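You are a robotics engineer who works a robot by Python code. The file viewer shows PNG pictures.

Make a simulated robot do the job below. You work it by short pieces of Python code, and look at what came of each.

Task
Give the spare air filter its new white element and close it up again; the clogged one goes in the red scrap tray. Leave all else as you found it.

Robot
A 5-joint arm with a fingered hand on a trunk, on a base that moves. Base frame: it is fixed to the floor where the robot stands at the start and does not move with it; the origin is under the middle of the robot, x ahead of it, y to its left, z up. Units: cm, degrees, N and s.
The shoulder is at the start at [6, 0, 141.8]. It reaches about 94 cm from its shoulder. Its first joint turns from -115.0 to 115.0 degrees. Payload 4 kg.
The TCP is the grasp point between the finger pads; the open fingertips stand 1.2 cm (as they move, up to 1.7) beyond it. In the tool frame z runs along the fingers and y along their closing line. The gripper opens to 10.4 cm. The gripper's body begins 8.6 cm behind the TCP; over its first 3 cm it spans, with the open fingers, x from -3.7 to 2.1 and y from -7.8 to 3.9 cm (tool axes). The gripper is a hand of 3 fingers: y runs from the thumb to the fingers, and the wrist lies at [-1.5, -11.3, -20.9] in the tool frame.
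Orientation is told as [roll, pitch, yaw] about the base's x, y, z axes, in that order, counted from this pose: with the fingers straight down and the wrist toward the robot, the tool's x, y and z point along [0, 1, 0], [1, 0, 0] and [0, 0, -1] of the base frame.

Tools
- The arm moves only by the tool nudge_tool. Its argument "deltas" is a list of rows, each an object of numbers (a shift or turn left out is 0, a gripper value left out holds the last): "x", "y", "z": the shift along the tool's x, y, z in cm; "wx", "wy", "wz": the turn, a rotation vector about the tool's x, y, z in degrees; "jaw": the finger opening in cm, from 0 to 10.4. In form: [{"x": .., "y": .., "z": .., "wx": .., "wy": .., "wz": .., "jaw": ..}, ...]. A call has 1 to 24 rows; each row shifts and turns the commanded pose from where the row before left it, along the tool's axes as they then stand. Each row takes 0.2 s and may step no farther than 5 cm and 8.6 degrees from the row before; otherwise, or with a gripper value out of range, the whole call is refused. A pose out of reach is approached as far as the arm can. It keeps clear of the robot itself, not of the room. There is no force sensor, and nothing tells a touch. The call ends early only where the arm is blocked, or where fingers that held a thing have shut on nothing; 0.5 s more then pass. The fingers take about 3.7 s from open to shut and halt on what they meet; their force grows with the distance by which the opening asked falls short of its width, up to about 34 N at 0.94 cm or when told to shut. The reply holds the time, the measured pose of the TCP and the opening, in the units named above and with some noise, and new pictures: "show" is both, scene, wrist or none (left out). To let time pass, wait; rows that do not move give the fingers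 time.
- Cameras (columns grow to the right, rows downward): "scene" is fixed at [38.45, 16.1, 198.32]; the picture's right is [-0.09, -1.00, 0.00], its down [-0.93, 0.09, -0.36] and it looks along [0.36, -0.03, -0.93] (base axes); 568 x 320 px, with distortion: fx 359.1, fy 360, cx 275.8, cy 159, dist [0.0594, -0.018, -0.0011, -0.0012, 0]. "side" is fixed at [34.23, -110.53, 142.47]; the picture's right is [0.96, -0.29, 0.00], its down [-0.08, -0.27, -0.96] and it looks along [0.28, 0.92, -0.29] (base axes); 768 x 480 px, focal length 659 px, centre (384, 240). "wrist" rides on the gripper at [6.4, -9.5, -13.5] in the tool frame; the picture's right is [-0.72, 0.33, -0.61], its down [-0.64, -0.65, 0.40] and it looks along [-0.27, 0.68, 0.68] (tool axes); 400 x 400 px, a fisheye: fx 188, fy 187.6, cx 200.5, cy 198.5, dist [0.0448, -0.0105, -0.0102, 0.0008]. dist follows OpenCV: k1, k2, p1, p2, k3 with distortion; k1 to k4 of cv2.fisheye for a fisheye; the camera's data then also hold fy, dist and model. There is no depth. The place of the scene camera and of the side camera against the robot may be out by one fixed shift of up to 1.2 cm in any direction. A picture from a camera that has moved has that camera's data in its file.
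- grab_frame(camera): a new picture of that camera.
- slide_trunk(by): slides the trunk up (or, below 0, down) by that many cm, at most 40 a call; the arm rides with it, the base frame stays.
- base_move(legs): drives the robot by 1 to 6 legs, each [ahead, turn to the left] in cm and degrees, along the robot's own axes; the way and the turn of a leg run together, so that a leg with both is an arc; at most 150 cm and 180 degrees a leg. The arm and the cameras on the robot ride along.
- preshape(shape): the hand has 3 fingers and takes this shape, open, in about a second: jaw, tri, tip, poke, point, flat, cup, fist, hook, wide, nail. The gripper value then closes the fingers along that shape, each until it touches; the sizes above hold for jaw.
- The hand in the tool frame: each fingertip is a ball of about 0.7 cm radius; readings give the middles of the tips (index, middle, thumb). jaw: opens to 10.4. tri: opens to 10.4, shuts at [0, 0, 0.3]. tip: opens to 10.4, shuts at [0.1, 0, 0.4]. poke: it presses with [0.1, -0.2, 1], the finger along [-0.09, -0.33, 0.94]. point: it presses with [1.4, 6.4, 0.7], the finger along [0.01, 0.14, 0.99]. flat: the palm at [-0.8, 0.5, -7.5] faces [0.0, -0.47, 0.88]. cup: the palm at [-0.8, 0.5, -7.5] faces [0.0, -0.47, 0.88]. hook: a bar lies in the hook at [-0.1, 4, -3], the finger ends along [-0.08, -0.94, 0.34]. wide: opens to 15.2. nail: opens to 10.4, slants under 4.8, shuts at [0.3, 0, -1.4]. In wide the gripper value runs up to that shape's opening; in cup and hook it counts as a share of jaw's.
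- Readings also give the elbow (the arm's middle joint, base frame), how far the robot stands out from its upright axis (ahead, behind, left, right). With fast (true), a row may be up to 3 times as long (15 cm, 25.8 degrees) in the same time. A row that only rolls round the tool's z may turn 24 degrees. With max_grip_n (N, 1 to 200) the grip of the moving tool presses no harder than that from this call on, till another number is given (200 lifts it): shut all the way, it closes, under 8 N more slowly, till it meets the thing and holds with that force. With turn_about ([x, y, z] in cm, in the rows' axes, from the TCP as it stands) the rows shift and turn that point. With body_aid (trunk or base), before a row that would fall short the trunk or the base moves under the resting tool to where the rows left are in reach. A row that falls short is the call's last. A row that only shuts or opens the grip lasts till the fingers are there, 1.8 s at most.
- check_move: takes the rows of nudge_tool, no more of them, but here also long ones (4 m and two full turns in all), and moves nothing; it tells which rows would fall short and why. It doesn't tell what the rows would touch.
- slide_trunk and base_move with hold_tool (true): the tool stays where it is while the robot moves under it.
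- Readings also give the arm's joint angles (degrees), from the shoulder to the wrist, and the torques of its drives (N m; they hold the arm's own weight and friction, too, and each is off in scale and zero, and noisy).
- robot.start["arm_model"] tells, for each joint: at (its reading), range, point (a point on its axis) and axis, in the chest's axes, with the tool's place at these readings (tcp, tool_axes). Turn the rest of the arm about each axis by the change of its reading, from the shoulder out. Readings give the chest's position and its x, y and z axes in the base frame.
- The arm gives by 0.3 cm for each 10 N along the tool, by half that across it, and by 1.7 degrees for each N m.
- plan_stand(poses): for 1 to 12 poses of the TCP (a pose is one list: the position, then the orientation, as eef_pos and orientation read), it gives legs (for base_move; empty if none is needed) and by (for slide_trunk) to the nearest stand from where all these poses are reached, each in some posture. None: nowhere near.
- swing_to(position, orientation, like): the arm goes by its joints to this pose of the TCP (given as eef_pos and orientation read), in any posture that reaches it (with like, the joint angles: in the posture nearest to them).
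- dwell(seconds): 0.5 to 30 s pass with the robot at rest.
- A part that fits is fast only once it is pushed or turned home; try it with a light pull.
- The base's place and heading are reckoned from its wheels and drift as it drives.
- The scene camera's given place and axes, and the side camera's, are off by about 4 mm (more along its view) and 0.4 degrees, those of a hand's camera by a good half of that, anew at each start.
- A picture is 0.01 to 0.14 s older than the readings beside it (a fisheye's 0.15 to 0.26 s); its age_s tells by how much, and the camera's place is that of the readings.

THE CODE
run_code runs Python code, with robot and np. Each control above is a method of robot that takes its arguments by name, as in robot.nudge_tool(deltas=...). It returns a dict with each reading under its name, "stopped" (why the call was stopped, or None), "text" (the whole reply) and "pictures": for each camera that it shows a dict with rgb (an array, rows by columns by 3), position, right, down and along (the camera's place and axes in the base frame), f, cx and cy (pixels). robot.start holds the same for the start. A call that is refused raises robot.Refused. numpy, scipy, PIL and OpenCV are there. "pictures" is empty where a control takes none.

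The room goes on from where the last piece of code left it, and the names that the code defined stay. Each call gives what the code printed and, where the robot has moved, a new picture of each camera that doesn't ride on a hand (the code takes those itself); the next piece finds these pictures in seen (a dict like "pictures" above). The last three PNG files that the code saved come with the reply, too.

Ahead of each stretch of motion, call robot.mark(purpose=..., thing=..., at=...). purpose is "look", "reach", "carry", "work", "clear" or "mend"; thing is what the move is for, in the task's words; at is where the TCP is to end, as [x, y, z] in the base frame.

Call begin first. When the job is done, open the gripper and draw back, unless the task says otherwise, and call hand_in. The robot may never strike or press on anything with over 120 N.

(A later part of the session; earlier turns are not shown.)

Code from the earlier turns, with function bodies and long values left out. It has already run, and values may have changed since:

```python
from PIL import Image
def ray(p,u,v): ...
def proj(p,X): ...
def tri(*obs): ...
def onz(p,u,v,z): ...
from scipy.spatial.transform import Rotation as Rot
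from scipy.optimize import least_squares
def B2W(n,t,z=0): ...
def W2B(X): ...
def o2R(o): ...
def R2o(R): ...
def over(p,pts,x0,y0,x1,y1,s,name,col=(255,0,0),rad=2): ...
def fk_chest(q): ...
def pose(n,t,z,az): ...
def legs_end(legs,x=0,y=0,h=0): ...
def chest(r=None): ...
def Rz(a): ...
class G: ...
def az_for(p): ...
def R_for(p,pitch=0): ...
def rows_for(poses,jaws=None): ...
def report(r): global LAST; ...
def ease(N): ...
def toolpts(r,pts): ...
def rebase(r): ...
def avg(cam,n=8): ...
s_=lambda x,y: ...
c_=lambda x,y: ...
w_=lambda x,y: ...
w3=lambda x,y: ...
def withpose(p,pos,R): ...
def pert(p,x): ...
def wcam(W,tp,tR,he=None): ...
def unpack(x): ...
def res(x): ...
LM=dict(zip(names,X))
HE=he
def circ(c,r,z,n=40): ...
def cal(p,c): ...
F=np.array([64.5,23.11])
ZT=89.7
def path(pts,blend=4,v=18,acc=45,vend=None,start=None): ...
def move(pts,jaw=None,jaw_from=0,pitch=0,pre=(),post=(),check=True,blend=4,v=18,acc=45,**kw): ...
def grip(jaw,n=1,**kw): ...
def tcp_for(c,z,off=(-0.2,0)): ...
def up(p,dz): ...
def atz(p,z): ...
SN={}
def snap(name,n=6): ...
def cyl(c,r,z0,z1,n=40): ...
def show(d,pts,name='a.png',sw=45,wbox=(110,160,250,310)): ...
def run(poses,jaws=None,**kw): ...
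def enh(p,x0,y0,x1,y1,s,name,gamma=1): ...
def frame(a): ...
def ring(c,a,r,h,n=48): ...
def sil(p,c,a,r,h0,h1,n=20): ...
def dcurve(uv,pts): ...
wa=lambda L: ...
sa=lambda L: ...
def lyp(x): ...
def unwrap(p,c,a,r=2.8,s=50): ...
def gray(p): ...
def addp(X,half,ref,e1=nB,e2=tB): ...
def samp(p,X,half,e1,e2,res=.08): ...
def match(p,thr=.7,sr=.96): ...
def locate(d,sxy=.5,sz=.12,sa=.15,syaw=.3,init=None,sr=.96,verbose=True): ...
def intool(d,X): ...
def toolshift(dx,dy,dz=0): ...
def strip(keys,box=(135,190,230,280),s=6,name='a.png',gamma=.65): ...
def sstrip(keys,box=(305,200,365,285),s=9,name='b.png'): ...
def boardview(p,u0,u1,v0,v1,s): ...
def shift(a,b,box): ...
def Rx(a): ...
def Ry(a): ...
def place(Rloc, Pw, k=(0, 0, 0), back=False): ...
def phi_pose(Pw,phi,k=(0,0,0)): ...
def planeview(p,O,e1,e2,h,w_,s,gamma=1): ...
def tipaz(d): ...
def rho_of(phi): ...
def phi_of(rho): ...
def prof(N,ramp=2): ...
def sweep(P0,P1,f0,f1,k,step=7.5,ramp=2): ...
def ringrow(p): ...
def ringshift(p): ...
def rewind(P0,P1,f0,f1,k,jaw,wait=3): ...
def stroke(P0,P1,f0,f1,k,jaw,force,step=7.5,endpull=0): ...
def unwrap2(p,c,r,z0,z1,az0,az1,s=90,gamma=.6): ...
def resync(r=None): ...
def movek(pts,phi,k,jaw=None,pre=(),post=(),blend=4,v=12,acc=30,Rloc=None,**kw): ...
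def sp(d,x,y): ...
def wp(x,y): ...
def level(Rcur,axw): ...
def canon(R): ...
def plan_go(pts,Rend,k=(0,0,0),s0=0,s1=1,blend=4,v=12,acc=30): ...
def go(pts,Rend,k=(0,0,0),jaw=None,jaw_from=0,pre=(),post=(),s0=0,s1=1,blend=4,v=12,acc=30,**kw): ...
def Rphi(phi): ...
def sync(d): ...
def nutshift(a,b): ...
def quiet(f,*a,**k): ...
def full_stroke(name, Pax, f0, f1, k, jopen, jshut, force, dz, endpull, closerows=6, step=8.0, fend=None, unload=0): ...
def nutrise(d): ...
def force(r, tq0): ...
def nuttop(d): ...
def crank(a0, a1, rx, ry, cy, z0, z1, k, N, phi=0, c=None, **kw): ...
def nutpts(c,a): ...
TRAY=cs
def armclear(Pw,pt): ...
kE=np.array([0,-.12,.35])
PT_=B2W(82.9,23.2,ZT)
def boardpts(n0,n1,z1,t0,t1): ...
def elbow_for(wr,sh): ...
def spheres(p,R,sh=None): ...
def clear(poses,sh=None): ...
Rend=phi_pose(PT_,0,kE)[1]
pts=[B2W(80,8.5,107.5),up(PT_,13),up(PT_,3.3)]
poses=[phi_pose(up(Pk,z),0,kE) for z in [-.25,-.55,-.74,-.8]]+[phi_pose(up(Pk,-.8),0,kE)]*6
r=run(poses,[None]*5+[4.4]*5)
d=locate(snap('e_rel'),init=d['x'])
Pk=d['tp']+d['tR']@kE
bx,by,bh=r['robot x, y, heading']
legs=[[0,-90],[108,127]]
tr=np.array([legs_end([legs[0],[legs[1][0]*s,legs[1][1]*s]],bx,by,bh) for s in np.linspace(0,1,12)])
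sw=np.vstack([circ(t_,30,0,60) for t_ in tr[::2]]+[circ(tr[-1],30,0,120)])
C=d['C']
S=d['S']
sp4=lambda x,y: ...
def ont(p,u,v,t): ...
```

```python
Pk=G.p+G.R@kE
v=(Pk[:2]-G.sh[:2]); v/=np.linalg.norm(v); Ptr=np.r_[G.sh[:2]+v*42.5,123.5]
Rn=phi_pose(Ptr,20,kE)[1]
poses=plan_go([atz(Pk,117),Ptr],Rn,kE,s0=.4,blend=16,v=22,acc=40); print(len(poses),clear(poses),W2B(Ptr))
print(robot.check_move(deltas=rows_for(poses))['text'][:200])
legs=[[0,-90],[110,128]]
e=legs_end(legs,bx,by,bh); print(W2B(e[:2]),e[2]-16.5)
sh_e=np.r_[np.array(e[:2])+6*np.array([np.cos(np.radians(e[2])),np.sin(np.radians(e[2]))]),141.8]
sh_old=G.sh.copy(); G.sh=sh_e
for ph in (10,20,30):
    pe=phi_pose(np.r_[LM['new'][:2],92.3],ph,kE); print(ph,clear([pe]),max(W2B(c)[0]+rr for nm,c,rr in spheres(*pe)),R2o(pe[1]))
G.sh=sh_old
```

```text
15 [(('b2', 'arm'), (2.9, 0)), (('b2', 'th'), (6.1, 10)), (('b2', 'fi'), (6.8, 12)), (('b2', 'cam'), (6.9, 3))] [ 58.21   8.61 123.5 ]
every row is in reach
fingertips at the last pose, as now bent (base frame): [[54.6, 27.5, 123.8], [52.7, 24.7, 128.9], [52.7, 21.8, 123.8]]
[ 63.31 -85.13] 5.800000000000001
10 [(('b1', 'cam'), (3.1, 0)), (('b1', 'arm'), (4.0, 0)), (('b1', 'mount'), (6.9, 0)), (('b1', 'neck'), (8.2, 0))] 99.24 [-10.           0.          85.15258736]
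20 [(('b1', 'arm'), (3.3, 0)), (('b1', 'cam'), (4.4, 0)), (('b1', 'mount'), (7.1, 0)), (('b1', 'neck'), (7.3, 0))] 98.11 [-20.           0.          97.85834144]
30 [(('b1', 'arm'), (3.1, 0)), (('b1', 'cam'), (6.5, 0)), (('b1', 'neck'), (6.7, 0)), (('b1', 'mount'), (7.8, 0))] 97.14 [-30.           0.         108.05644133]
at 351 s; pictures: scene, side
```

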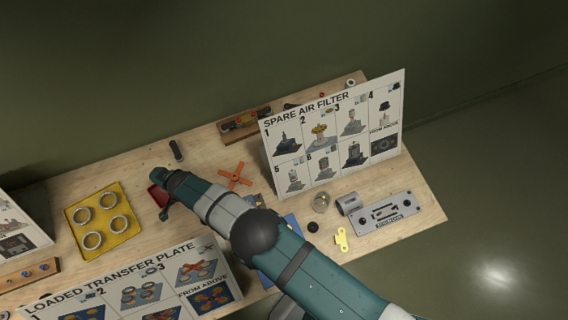

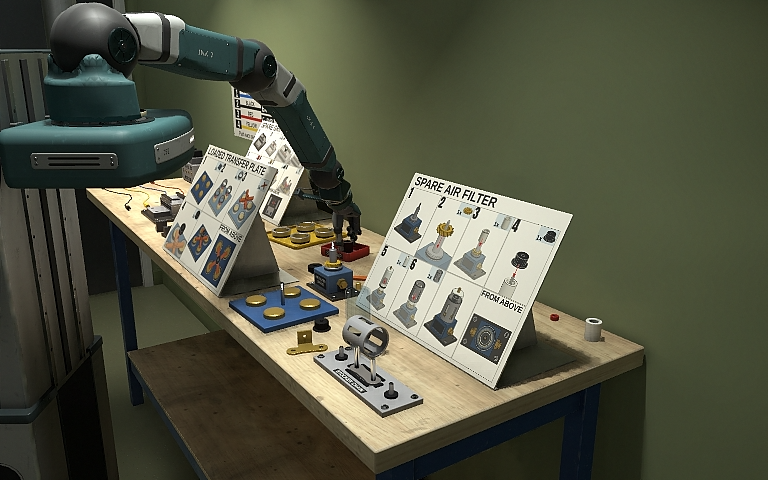

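```python
robot.mark(purpose='clear',thing='clogged element',at=Ptr.tolist())
r=run(poses,[4.8]*len(poses),max_grip_n=20)
assert not r['stopped']
d=snap('trav0',4); HOME=(bx,by,bh); SH_HOME=G.sh.copy()
legs=[[0,-90],[112,129]]
print(W2B(legs_end(legs,bx,by,bh)[:2]), r['stands out'], W2B(r['elbow']))
robot.mark(purpose='reach',thing='new white element',at=[104.84,-15.2,92.6])
r=robot.base_move(legs=legs); print(r['text'][:400]); rebase(r)
d=snap('trav1')
Image.fromarray(d['W']['rgb']).resize((1000,1000)).save('a.png')
```

```text
t 354.7 stop None pos [53.44, 24.78, 124.21] B [ 58.28   8.58 124.21] ori [-19.8, -0.2, 72.1] open 4.76
   meas-cmd [ 0.15 -0.15  0.38] [ 0.2  -0.2  -0.28] tq [-0.26, -10.09, 0.41, -5.81, 0.13, -0.67, -0.22] tips [[0.01, 3.05, 0.41], [-0.95, -0.33, -4.77], [-0.06, -3.17, 0.31]]
[ 64.65 -85.8 ] [28.6, 28.6, 43.3, 32.6] [ 30.66  -7.83 174.5 ]
time_s: 364.5
eef_pos: [94.64, -17.68, 124.21]
orientation: [-19.9, 0.0, 112.1]
opening: 4.76
shape: tip
fingertips: [[-0.12, 3.02, 0.41], [-0.95, -0.33, -4.77], [-0.06, -3.17, 0.31]]
joint angles: [-63.9, 11.5, 0.0, 141.8, 0.0, -14.7, -31.0]
joint torques: [-0.64, -10.5, 0.37, -5.74, 0.11, -0.77, -0.23]
elbow: [92.89, -49.48, 174.23]
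trunk travel left (down, up): [-93.1, 5.9]
robot x, y, heading:
t 364.5 stop None pos [94.64, -17.68, 124.21] B [ 85.72 -43.83 124.21] ori [-19.9, 0.0, 112.1] open 4.76
   meas-cmd [0. 0. 0.] [0. 0. 0.] tq [-0.64, -10.5, 0.37, -5.74, 0.11, -0.77, -0.23] tips [[-0.12, 3.02, 0.41], [-0.95, -0.33, -4.77], [-0.06, -3.17, 0.31]]
base [86.98, -62.52, 24.2] [ 65.64 -84.65] shoulder [ 71.65 -83.74 141.8 ] az_for 84.91213657086904 [-63.9, 11.5, 0.0, 141.8, 0.0, -14.7, -31.0] [28.6, 28.6, 43.4, 32.6]
at 365 s; pictures: scene, side, a.png
```

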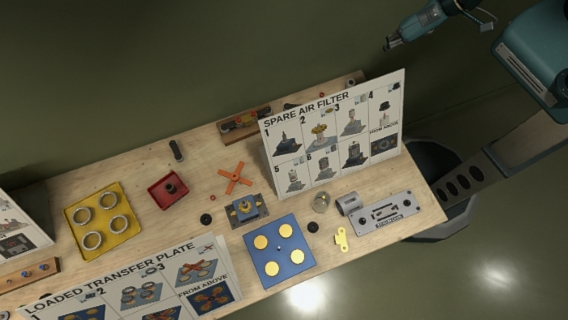

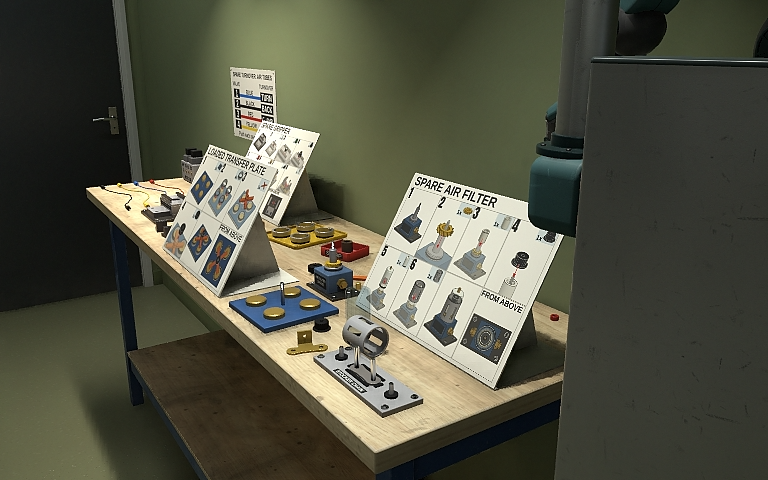

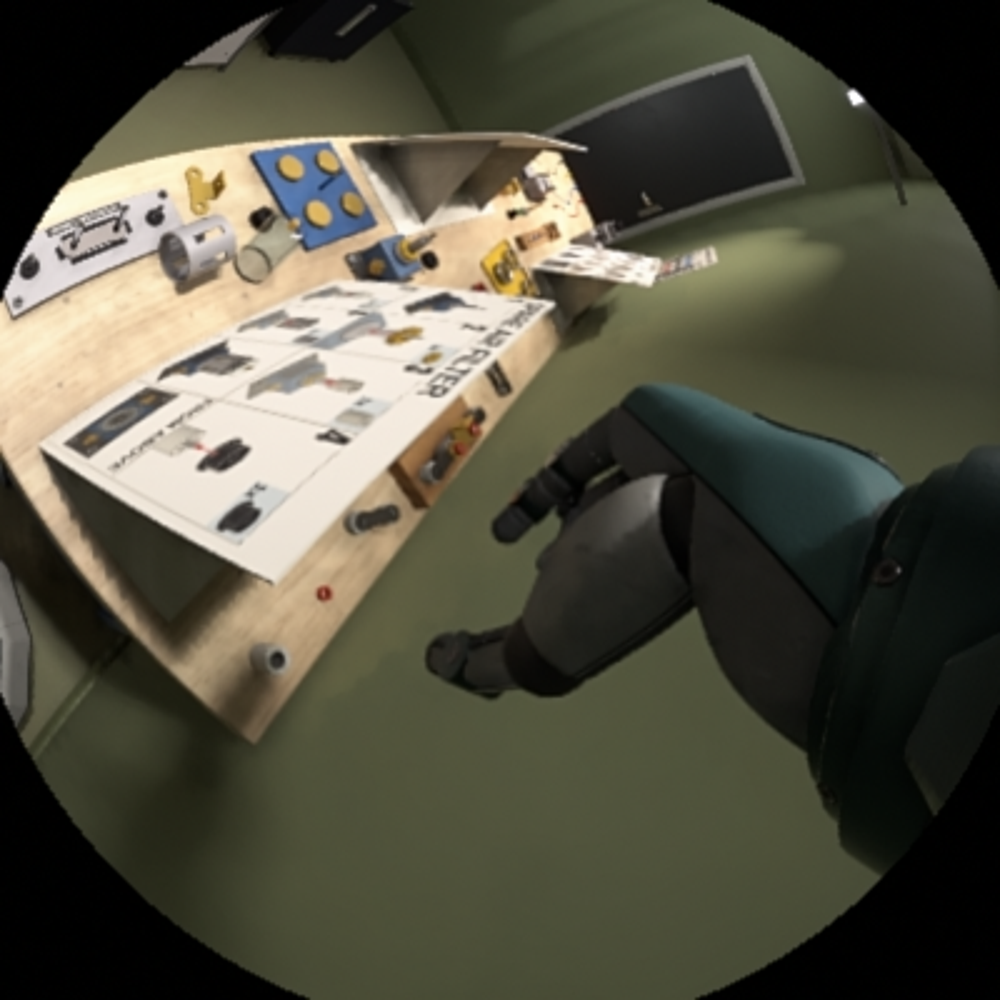

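```python
print({k:W2B(v) for k,v in LM.items()})
S1=SN['e_rel']['S']; C1=SN['e_rel']['C']
sc=lambda x,y:((x+.5)/2.5-.5,(y+.5)/2.5-.5)
tr_,e_=tri((S1,sp4(932,218)),(C1,sc(1011,171))); tl_,e2=tri((S1,sp4(303,49)),(C1,sc(644,301))); rw,e3=tri((S1,sp4(858,625)),(C1,sc(805,236)))
print(W2B(tr_),e_,W2B(tl_),e2,W2B(rw),e3)
X=np.array([LM['new'],tr_,tl_,rw,B2W(101.1,-51.9,ZT),np.r_[F,101.2],onz(S1,*sp4(618,912),ZT+.3)])
over(d['W'],X,0,60,260,320,5,'a.png',rad=3); print(proj(d['W'],X).round(1))
```

```text
{'nip': array([ 68.41,   3.82, 104.41]), 'pNL': array([64.61,  9.75, 90.25]), 'pNR': array([64.67, -2.2 , 90.39]), 'pFR': array([72.15, -2.  , 90.25]), 'pFL': array([71.96,  9.81, 90.64]), 'bFL': array([61.68,  7.57, 91.06]), 'bNL': array([45.32,  6.76, 91.23]), 'bNR': array([46.11, -9.52, 91.16]), 'bFR': array([62.48, -8.75, 90.98]), 'd1': array([57.68,  3.21, 92.13]), 'd2': array([58.06, -4.8 , 92.01]), 'd3': array([49.68,  2.81, 92.05]), 'd4': array([50.06, -5.12, 92.1 ]), 'knob': array([70.05, 15.95, 92.17]), 'nut': array([76.  , 12.18, 90.72]), 'foot': array([64.6 , 12.99, 89.96]), 'b2TR': array([ 60.48,  12.91, 116.31]), 'b1BL': array([67.59, -6.68, 90.12]), 'b1BR': array([ 67.41, -48.97,  90.4 ]), 'b1TL': array([ 82.5 ,  -6.79, 116.51]), 'knot': array([ 64.81, -20.64,  89.81]), 'trayR': array([88.72, 20.91, 91.95]), 'new': array([ 96.2 , -44.35,  93.26]), 'gtop': array([ 68.46,   3.84, 101.06])}
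[ 82.64 -48.66 116.42] [0.03, 0.03] [ 82.82  -6.62 116.37] [0.03, 0.03] [ 96.98 -34.33  90.36] [0.02, 0.02]
[[107.1 271.6]
 [ 99.5 246.1]
 [220.9 125.5]
 [126.5 243.9]
 [ 96.7 304.9]
 [172.4  96.6]
 [ 12.6 185.2]]
at 365 s; pictures: a.png
```

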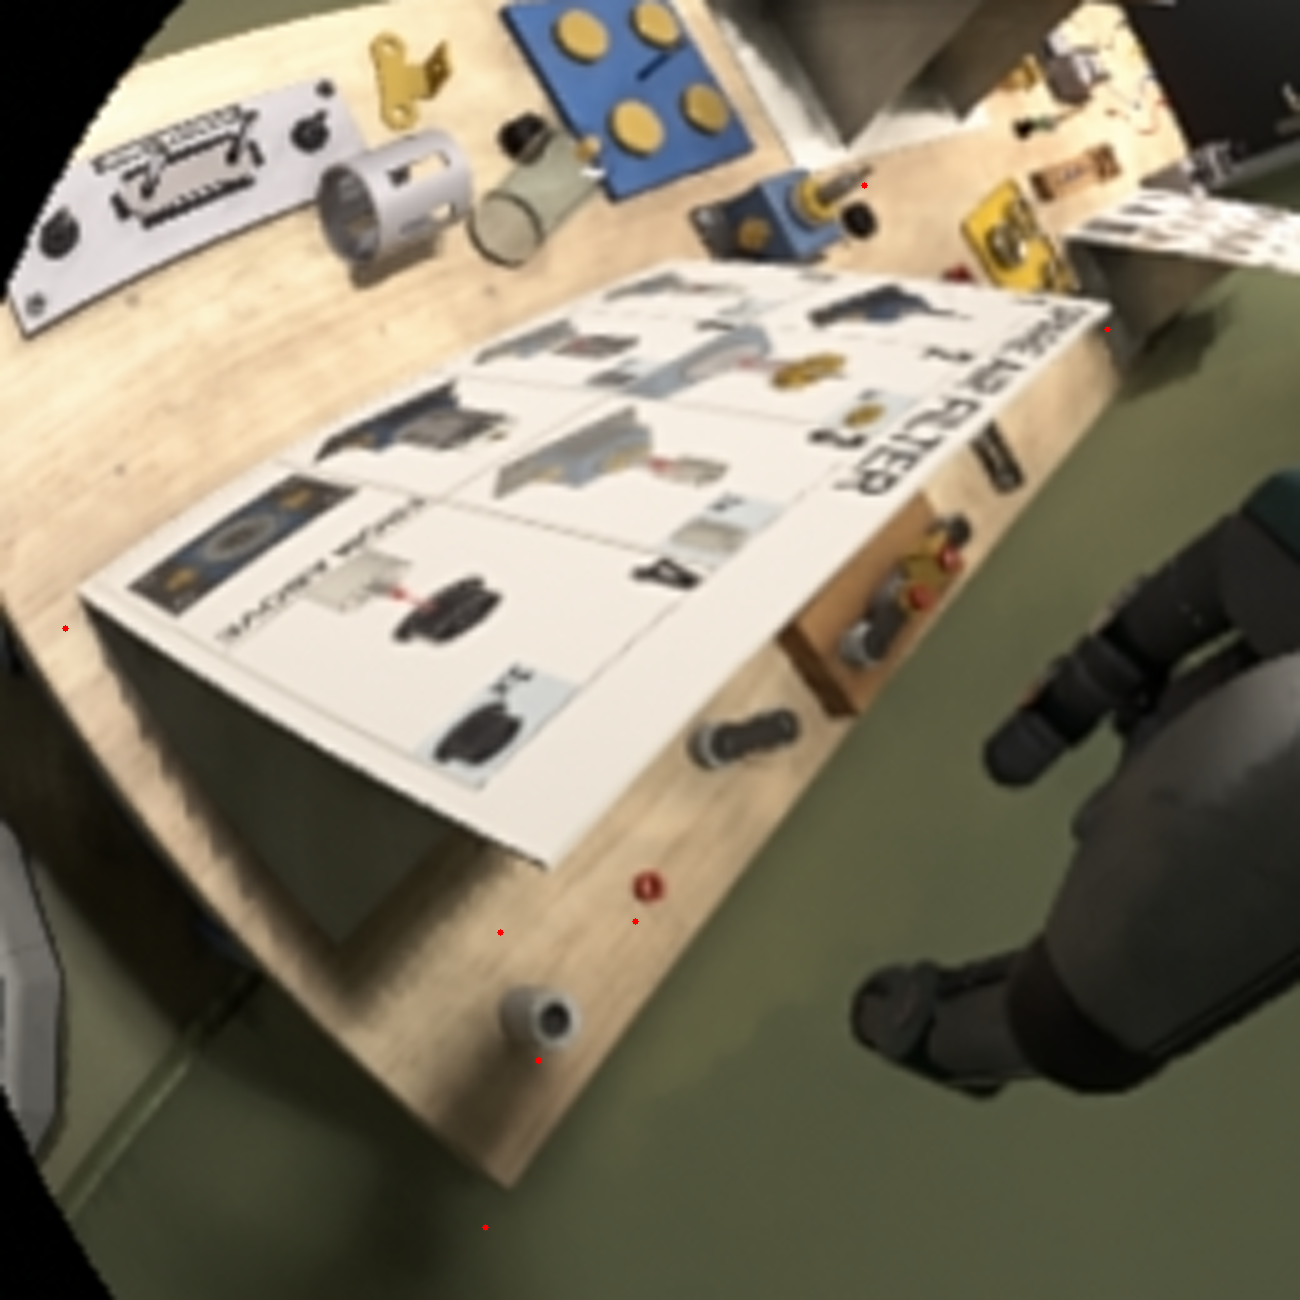

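```python
q5=lambda x,y:((x+.5)/5-.5,60+(y+.5)/5-.5)
X=np.array([LM['new'],tr_,tl_,rw,B2W(101.1,-51.9,ZT),LM['b1BR'],LM['d1'],LM['d2'],LM['d3'],LM['d4'],LM['knot']])
UV=np.array([q5(*p) for p in [(554,1020),(552,866),(1110,302),(649,887),(508,1189),(80,592),(707,108),(637,126),(659,22),(583,34),(490,290)]])
def pnp(d,X,UV,x0=np.zeros(6)):
    r=d['r']; tp=np.array(r['eef_pos']); tR=o2R(r['orientation'])
    pose=lambda x:(tp+x[:3],Rot.from_rotvec(x[3:],degrees=True).as_matrix()@tR)
    so=least_squares(lambda x:np.r_[((proj(wcam(d['Wraw'],*pose(x),HE),X)-UV)/.5).ravel(),(x-x0)/[5,5,.15,.2,.2,3]],x0,loss='soft_l1')
    d['x']=so.x; d['tp'],d['tR']=pose(so.x); d['W']=wcam(d['Wraw'],d['tp'],d['tR'],HE); print('pnp',so.x.round(2),(so.fun[:-6]*.5).round(1)); return d
def rebase2(d):
    # true shoulder from the located hand
    r=d['r']; c,A=chest(r); sh=c+A@np.array([6,-0.02,0]); G.sh=d['tp']+Rz(d['x'][5])@(sh-np.array(r['eef_pos'])); sync(d); print('shoulder',W2B(G.sh),'tcp',W2B(G.p))
pnp(d,X,UV); rebase2(d)
PE=np.r_[LM['new'][:2],92.3]
u=np.r_[(PE-G.sh)[:2]/np.linalg.norm((PE-G.sh)[:2]),0]
pts=[up(PE,24)-5*u,up(PE,9)-.5*u,up(PE,3.2)]
poses=plan_go(pts,phi_pose(PE,20,kE)[1],kE,blend=8,v=15,acc=30); print(len(poses),clear(poses),max(W2B(c)[0]+rr for p in poses for nm,c,rr in spheres(*p)))
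print(robot.check_move(deltas=rows_for(poses))['text'][:200]); print(clear([phi_pose(PE,20,kE)]))
```

```text
pnp [ 0.72 -1.83  0.07 -0.05 -0.24 -0.86] [ 1.1  0.3 -0.1 -0.7  0.1  1.2  0.6  0.  -0.3 -0.1 -1.8  0.3  0.2 -0.4  0.   0.1 -0.6 -0.1  0.  -0.1  0.1  0.3]
shoulder [ 71.22 -85.48 141.87] tcp [ 85.89 -45.79 124.28]
14 [(('b1', 'cam'), (2.5, 9)), (('b1', 'mount'), (3.5, 9)), (('b1', 'arm'), (3.9, 12)), (('b1', 'neck'), (4.3, 10))] 97.95
every row is in reach
fingertips at the last pose, as now bent (base frame): [[103.3, -10.0, 95.3], [103.0, -13.5, 100.5], [104.4, -16.2, 95.4]]
[(('b1', 'arm'), (3.9, 0)), (('b1', 'cam'), (5.0, 0)), (('b1', 'mount'), (7.5, 0)), (('b1', 'neck'), (7.6, 0))]
at 365 s; pictures: scene, side
```

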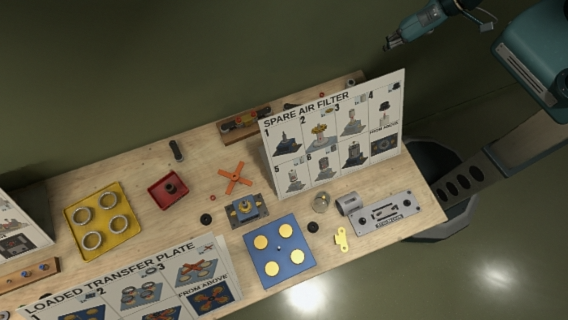

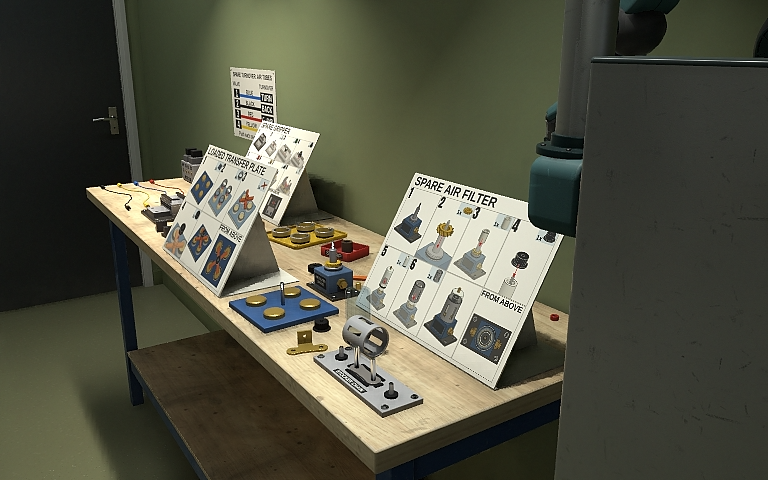

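```python
pts=[up(PE,25)-6*u,up(PE,7)-2.5*u,up(PE,3.0)]
poses=plan_go(pts,phi_pose(PE,20,kE)[1],kE,blend=[8,4],v=15,acc=30); print(len(poses),clear(poses))
r=go(pts,phi_pose(PE,20,kE)[1],kE,blend=[8,4],v=15,acc=30,post=[None])
x_prev=d['x'].copy(); d=snap('w_hover')
d['tp'],d['tR']=G.p.copy(),G.R.copy(); d['W']=wcam(d['Wraw'],d['tp'],d['tR'],HE)
over(d['W'],np.vstack([cyl(PE,1.42,ZT,93.26),[rw,B2W(101.1,-51.9,ZT),tr_]]),40,130,280,350,6,'a.png',rad=1)
Image.fromarray(d['W']['rgb']).resize((1000,1000)).save('b.png')
```

```text
14 [(('b1', 'cam'), (3.6, 11)), (('b1', 'palm'), (3.7, 7)), (('b1', 'arm'), (4.0, 13)), (('b1', 'neck'), (4.1, 9))]
t 368.5 stop None pos [103.65, -13.19, 95.4] B [ 95.64 -42.09  95.4 ] ori [-20.0, -0.3, 101.4] open 4.76
   meas-cmd [-1.05  1.91 -0.23] [-0.   -0.3   0.97] tq [-0.29, -17.98, 0.54, -2.59, 0.13, -0.69, -0.28] tips [[-0.12, 3.02, 0.41], [-0.95, -0.33, -4.77], [-0.06, -3.17, 0.31]]
at 368 s; pictures: scene, side, a.png, b.png
```

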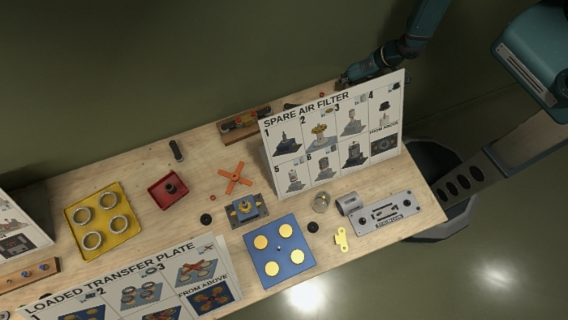

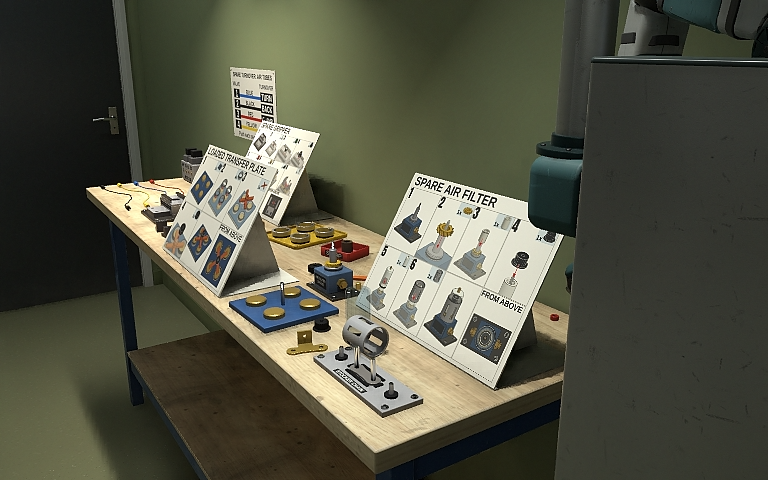

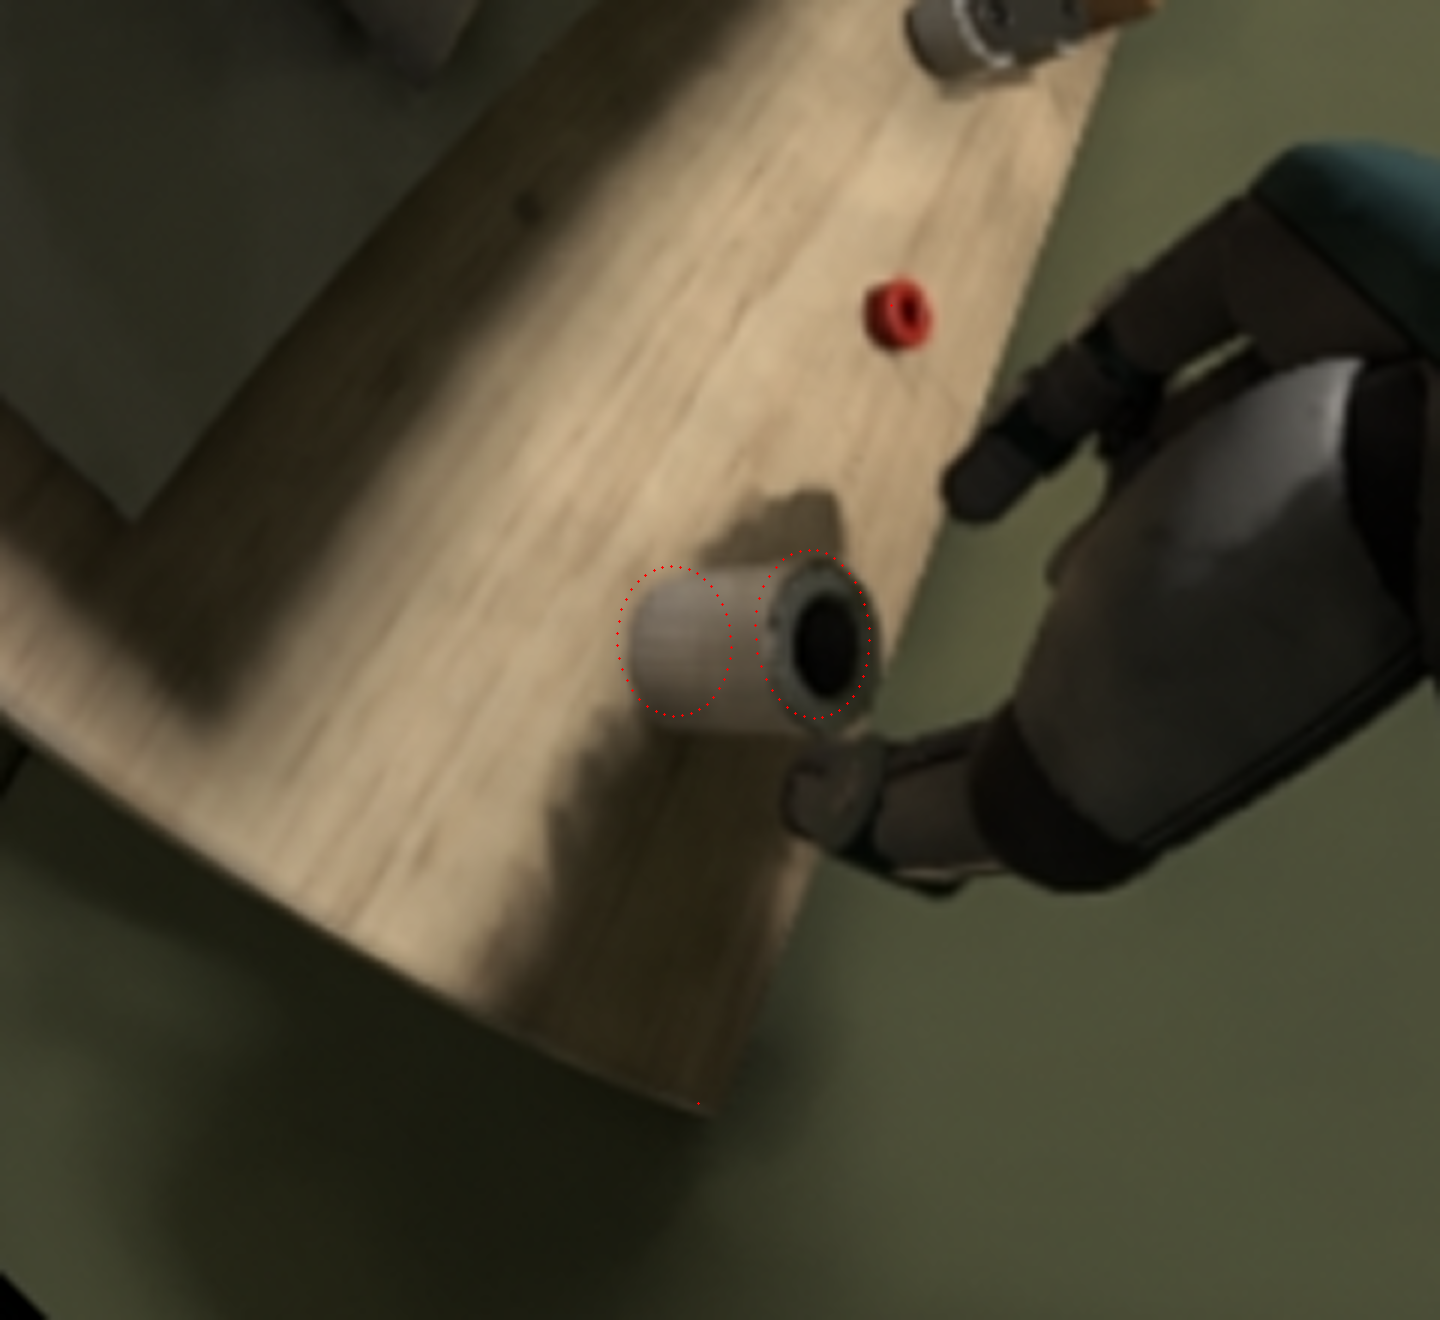

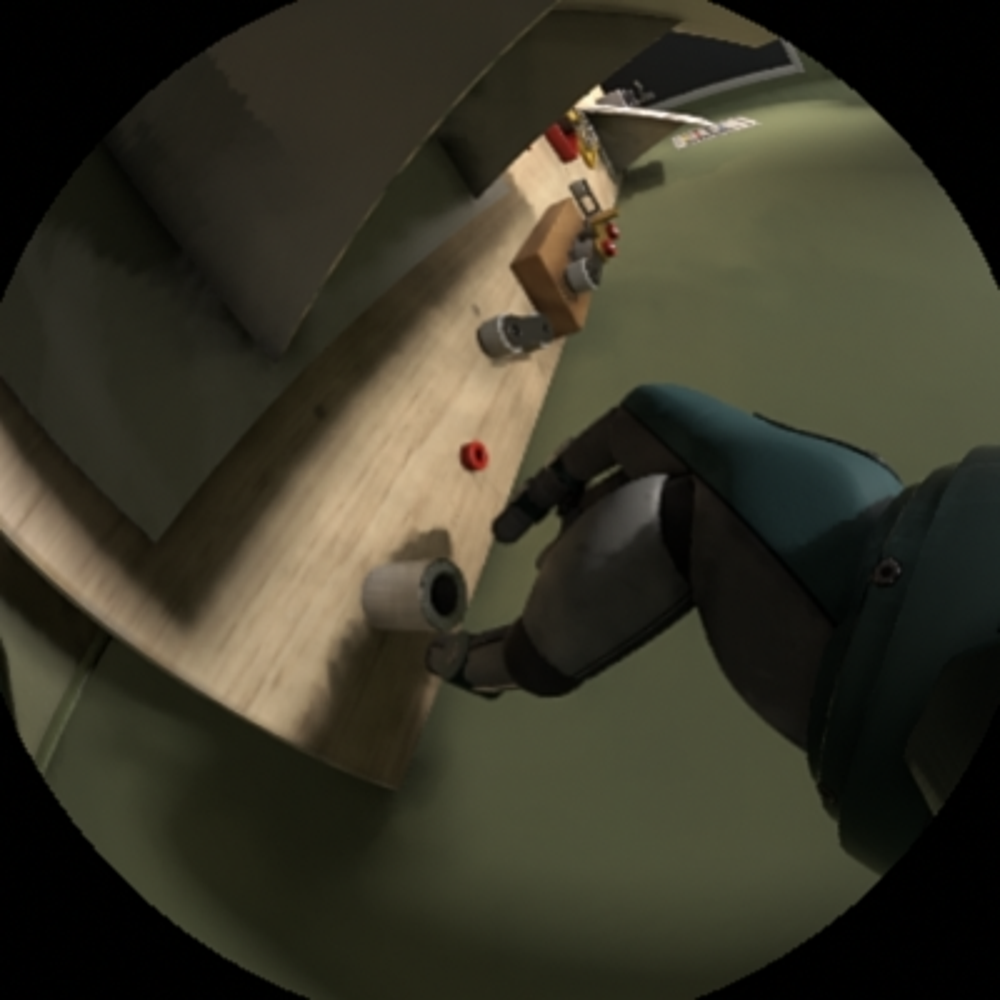

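```python
q6=lambda x,y:(40+(x+.5)/6-.5,130+(y+.5)/6-.5)
X=np.array([LM['new'],rw+[0,0,.1],B2W(101.1,-51.9,ZT),B2W(86.83,-48.6,90.0)]); UV=np.array([q6(826,646),q6(908,312),q6(712,1115),q6(135,527)])
x0=np.r_[G.p[:2]-np.array(r['eef_pos'][:2]),-.05,0,0,-.9]
pnp(d,X,UV,x0); sync(d)
PEt=onz(d['W'],*q6(826,646),93.26); print(PEt,PEt[:2]-PE[:2],G.p+G.R@kE)
kE=np.array([0,-.06,.35])
poses=plan_go([atz(PEt,94.3),atz(PEt,92.25)],phi_pose(PE,20,kE)[1],kE,blend=1,v=4,acc=10); print(len(poses))
r=run(poses+poses[-1:],[4.2]*(len(poses)+1))
d=snap('w_down'); d['tp'],d['tR']=G.p.copy(),G.R.copy(); d['tp'][2]=r['eef_pos'][2]+SN['w_hover']['x'][2]; d['W']=wcam(d['Wraw'],d['tp'],d['tR'],HE)
Pk=d['tp']+d['tR']@kE
over(d['W'],np.vstack([cyl(Pk,1.42,ZT,93.26),circ(Pk,.82,93.26,20),[rw]]),130,160,250,290,9,'a.png',rad=1);
```

```text
pnp [ 0.85 -1.74 -0.01 -0.09 -0.01 -1.76] [-0.   0.5 -1.6 -0.5  0.2  0.4  0.3 -0.3]
[104.8  -15.17  93.26] [-0.03515935  0.02729938] [104.63855907 -15.0223392   95.06308152]
6
t 370.6 stop None pos [103.7, -13.23, 92.78] B [ 95.67 -42.14  92.78] ori [-20.0, -0.1, 101.5] open 4.23
   meas-cmd [-0.97  1.9   0.2 ] [ 0.   -0.1   1.05] tq [-0.3, -18.39, 0.47, -2.18, 0.11, -0.73, -0.25] tips [[0.0, 2.82, 0.38], [-0.87, -0.31, -4.77], [-0.01, -2.81, 0.29]]
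at 371 s; pictures: scene, side, a.png
```

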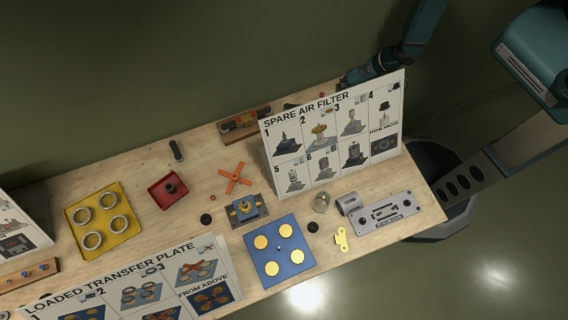

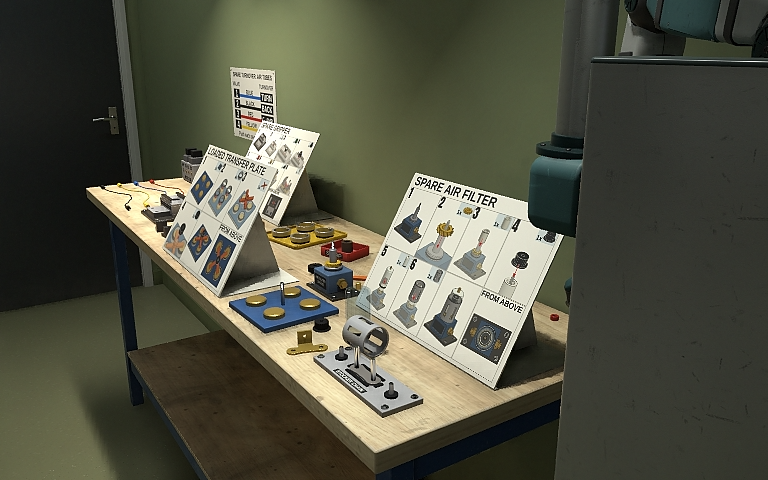

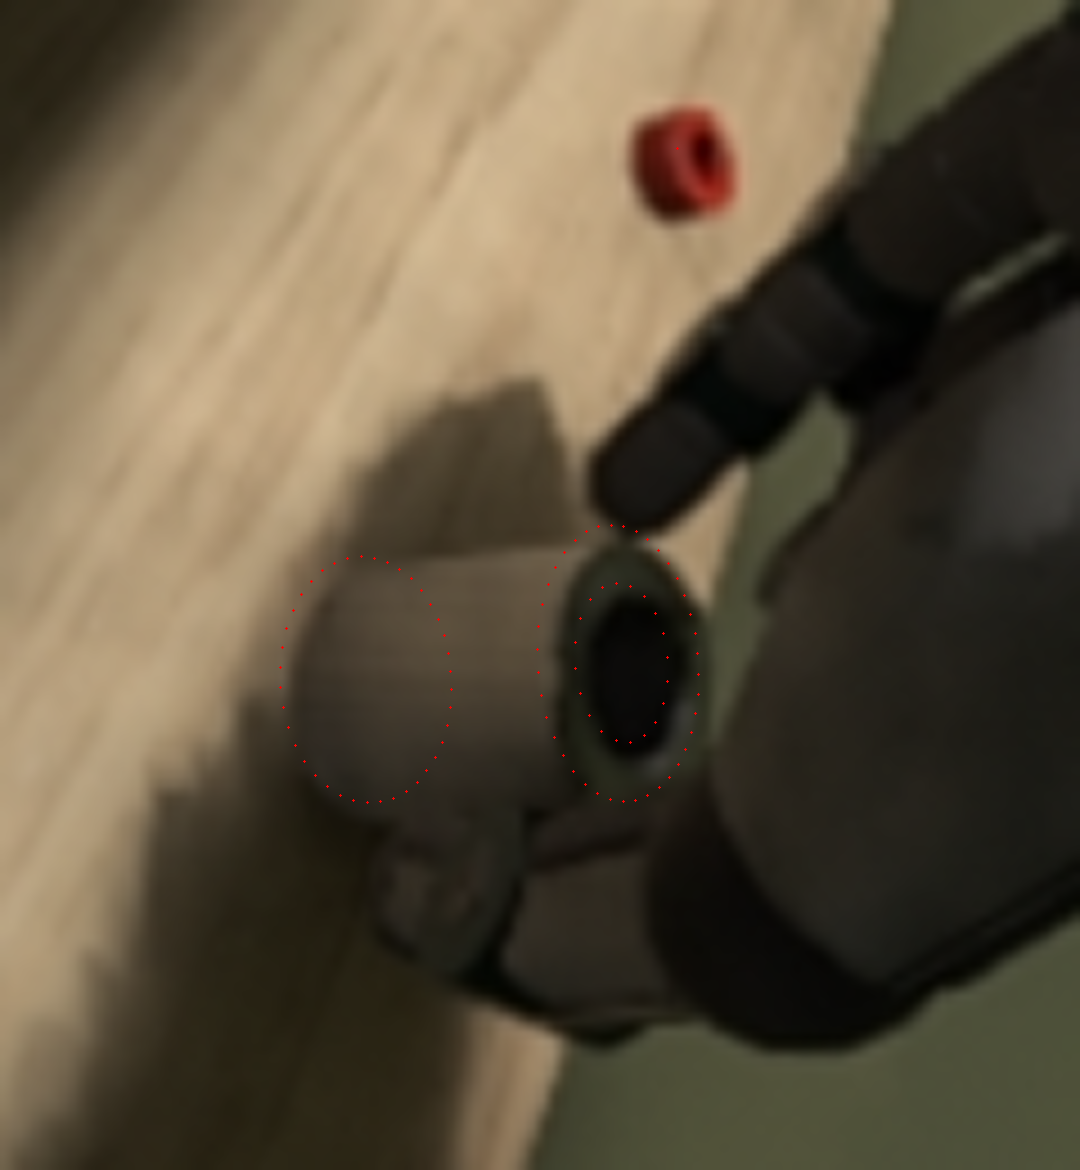

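```python
q9=lambda x,y:(130+(x+.5)/9-.5,160+(y+.5)/9-.5)
for z in (93.26,93.35,93.45):
    X=onz(d['W'],*q9(637,678),z); print(z,intool(d,atz(X,Pk[2]))-kE)
sync(d); X=onz(d['W'],*q9(637,678),93.35); Pg=atz(X,92.35)
r=run([phi_pose(Pg,20,kE)]*10,[2.2]*10,max_grip_n=5)
d=snap('w_grip')
print(r['opening'])
assert 2.4<r['opening']<3.1
robot.mark(purpose='carry',thing='new white element',at=[F[0],F[1],99.3])
r=run([phi_pose(up(Pg,z),20,kE) for z in [.15,.6,1.3,2.1,2.7,3,3]])
d=snap('w_up')
strip(['w_down','w_grip','w_up'],box=(140,190,230,280),s=6,gamma=.55)
```

```text
93.26 [-0.27  0.03  0.1 ]
93.35 [-0.18 -0.07  0.07]
93.45 [-0.08 -0.16  0.03]
t 373.0 stop None pos [103.97, -13.23, 92.57] B [ 95.93 -42.21  92.57] ori [-20.2, -0.1, 101.4] open 2.4
   meas-cmd [-0.9   1.93 -0.11] [-0.2  -0.1   1.19] tq [-0.6, -18.56, 0.7, -1.5, 0.15, -0.69, -0.22] tips [[0.03, 1.81, 0.41], [-0.78, -0.35, -5.6], [0.01, -2.04, 0.32]]
2.4
Traceback (most recent call last):
  File "code90", line 9, in <module>
    assert 2.4<r['opening']<3.1
           ^^^^^^^^^^^^^^^^^^^^
AssertionError
at 373 s; pictures: scene, side
```

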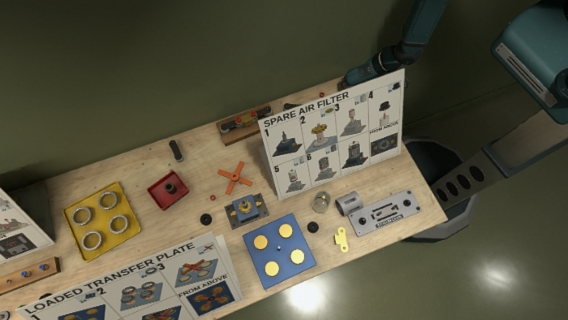

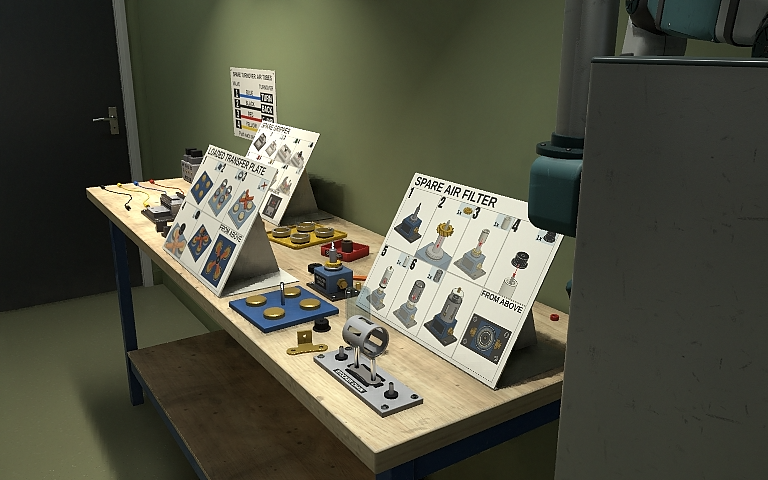

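```python
d=snap('w_grip',10)
ops=[robot.grab_frame(camera='wrist') for i in range(3)]; print([(o.get('opening'),o.get('fingertips')) for o in ops])
d['tp'],d['tR']=G.p.copy(),G.R.copy(); d['W']=wcam(d['Wraw'],d['tp'],d['tR'],HE); Pk=d['tp']+d['tR']@kE
W=dict(d['W']); W['rgb']=np.clip((W['f32']/255)**.55*255,0,255).astype(np.uint8)
over(W,np.vstack([cyl(Pk,1.4,Pk[2]-2.4,Pk[2]+1.1),circ(Pk,.82,Pk[2]+1.1,20)]),130,160,250,290,9,'a.png',rad=1)
strip(['w_down','w_grip','e_up'],box=(140,190,230,280),s=6,gamma=.55,name='b.png')
```

```text
[(None, None), (None, None), (None, None)]
at 373 s; pictures: a.png, b.png
```

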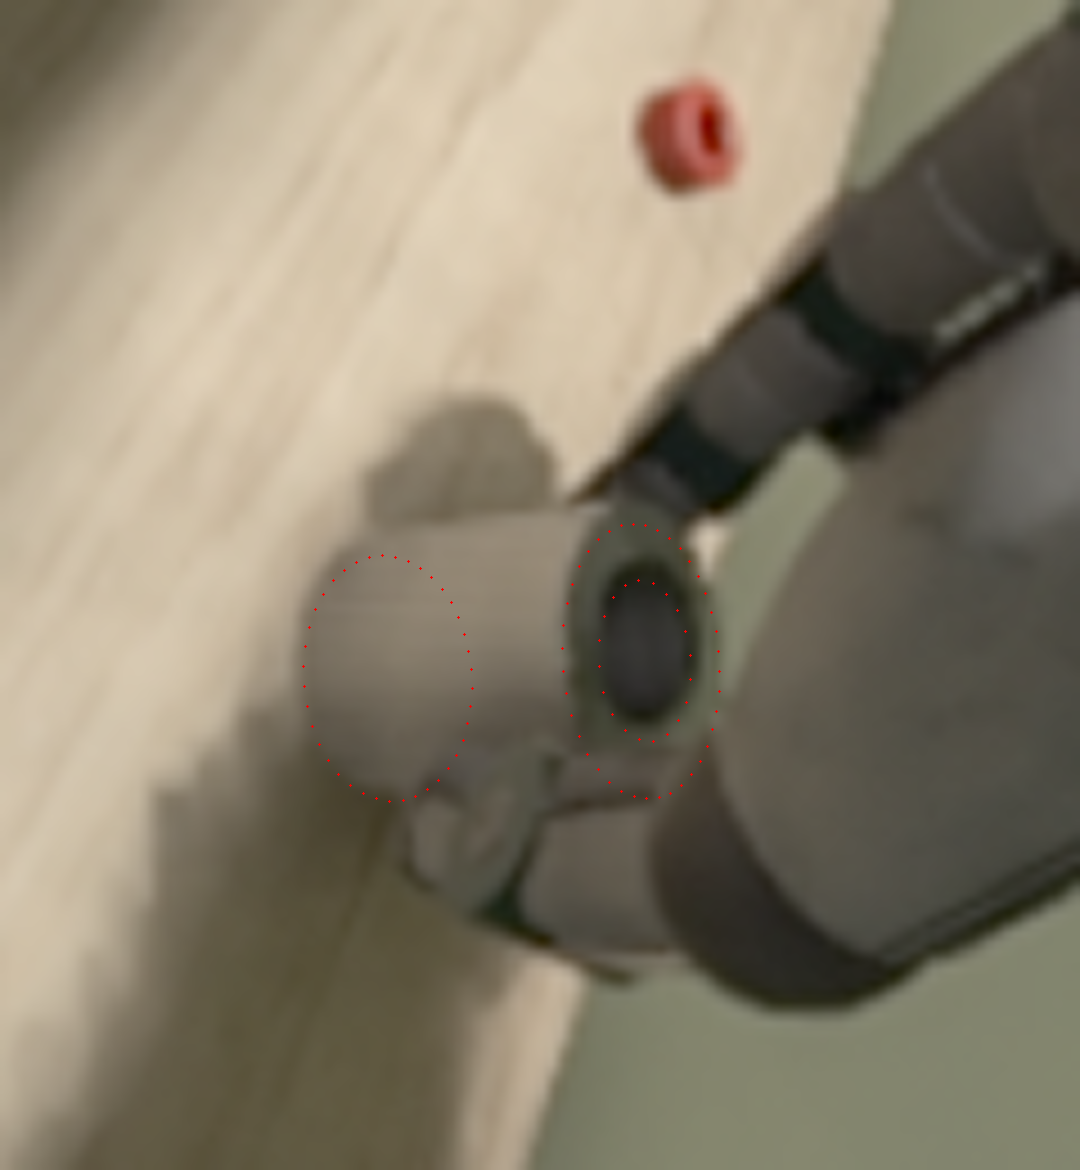

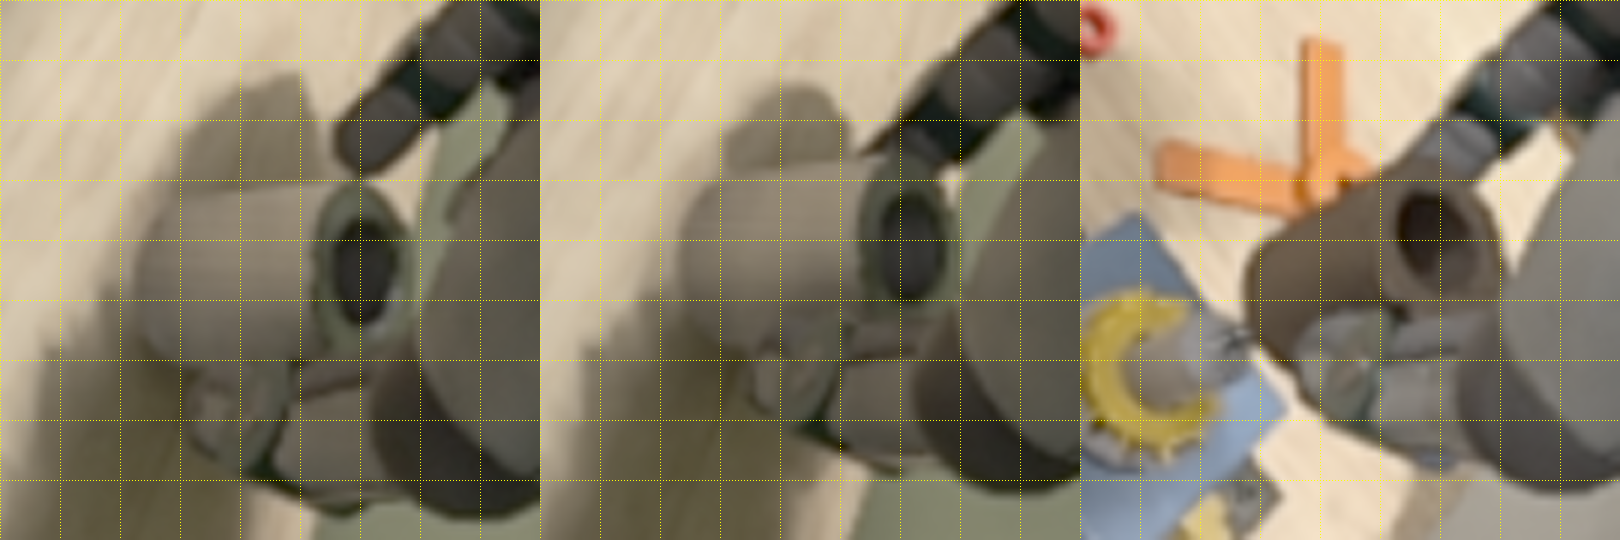

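```python
robot.mark(purpose='carry',thing='new white element',at=[F[0],F[1],99.3])
hd=np.radians(24.2-1.0+52)   # arm 52 deg left of the heading: over the filter after the drive back
Ptr2=np.r_[G.sh[:2]+43*np.array([np.cos(hd),np.sin(hd)]),124.0]; print(W2B(Ptr2))
pts=[up(Pg,3),up(Pg,10)-3.2*u,Ptr2]
poses=plan_go(pts,phi_pose(PE,20,kE)[1],kE,blend=[2,4],v=10,acc=15); print(len(poses),clear(poses))
r=go(pts,phi_pose(PE,20,kE)[1],kE,blend=[2,4],v=10,acc=15,post=[None])
d=snap('w_up')
strip(['w_grip','w_up'],box=(140,190,230,280),s=8,gamma=.55)
```

```text
[ 93.56 -48.74 124.  ]
20 [(('b1', 'cam'), (3.5, 4)), (('b1', 'palm'), (3.9, 8)), (('b1', 'arm'), (4.0, 0)), (('b1', 'neck'), (4.2, 5))]
t 377.5 stop None pos [102.94, -18.2, 124.24] B [ 93.53 -46.69 124.24] ori [-20.3, 0.1, 101.3] open 2.48
   meas-cmd [-0.48  1.92 -0.09] [-0.3   0.1   0.84] tq [-0.55, -10.28, 0.53, -5.9, 0.1, -0.86, -0.23] tips [[-0.05, 1.73, 0.44], [-0.8, -0.2, -5.83], [0.05, -2.19, 0.26]]
at 377 s; pictures: scene, side, a.png
```

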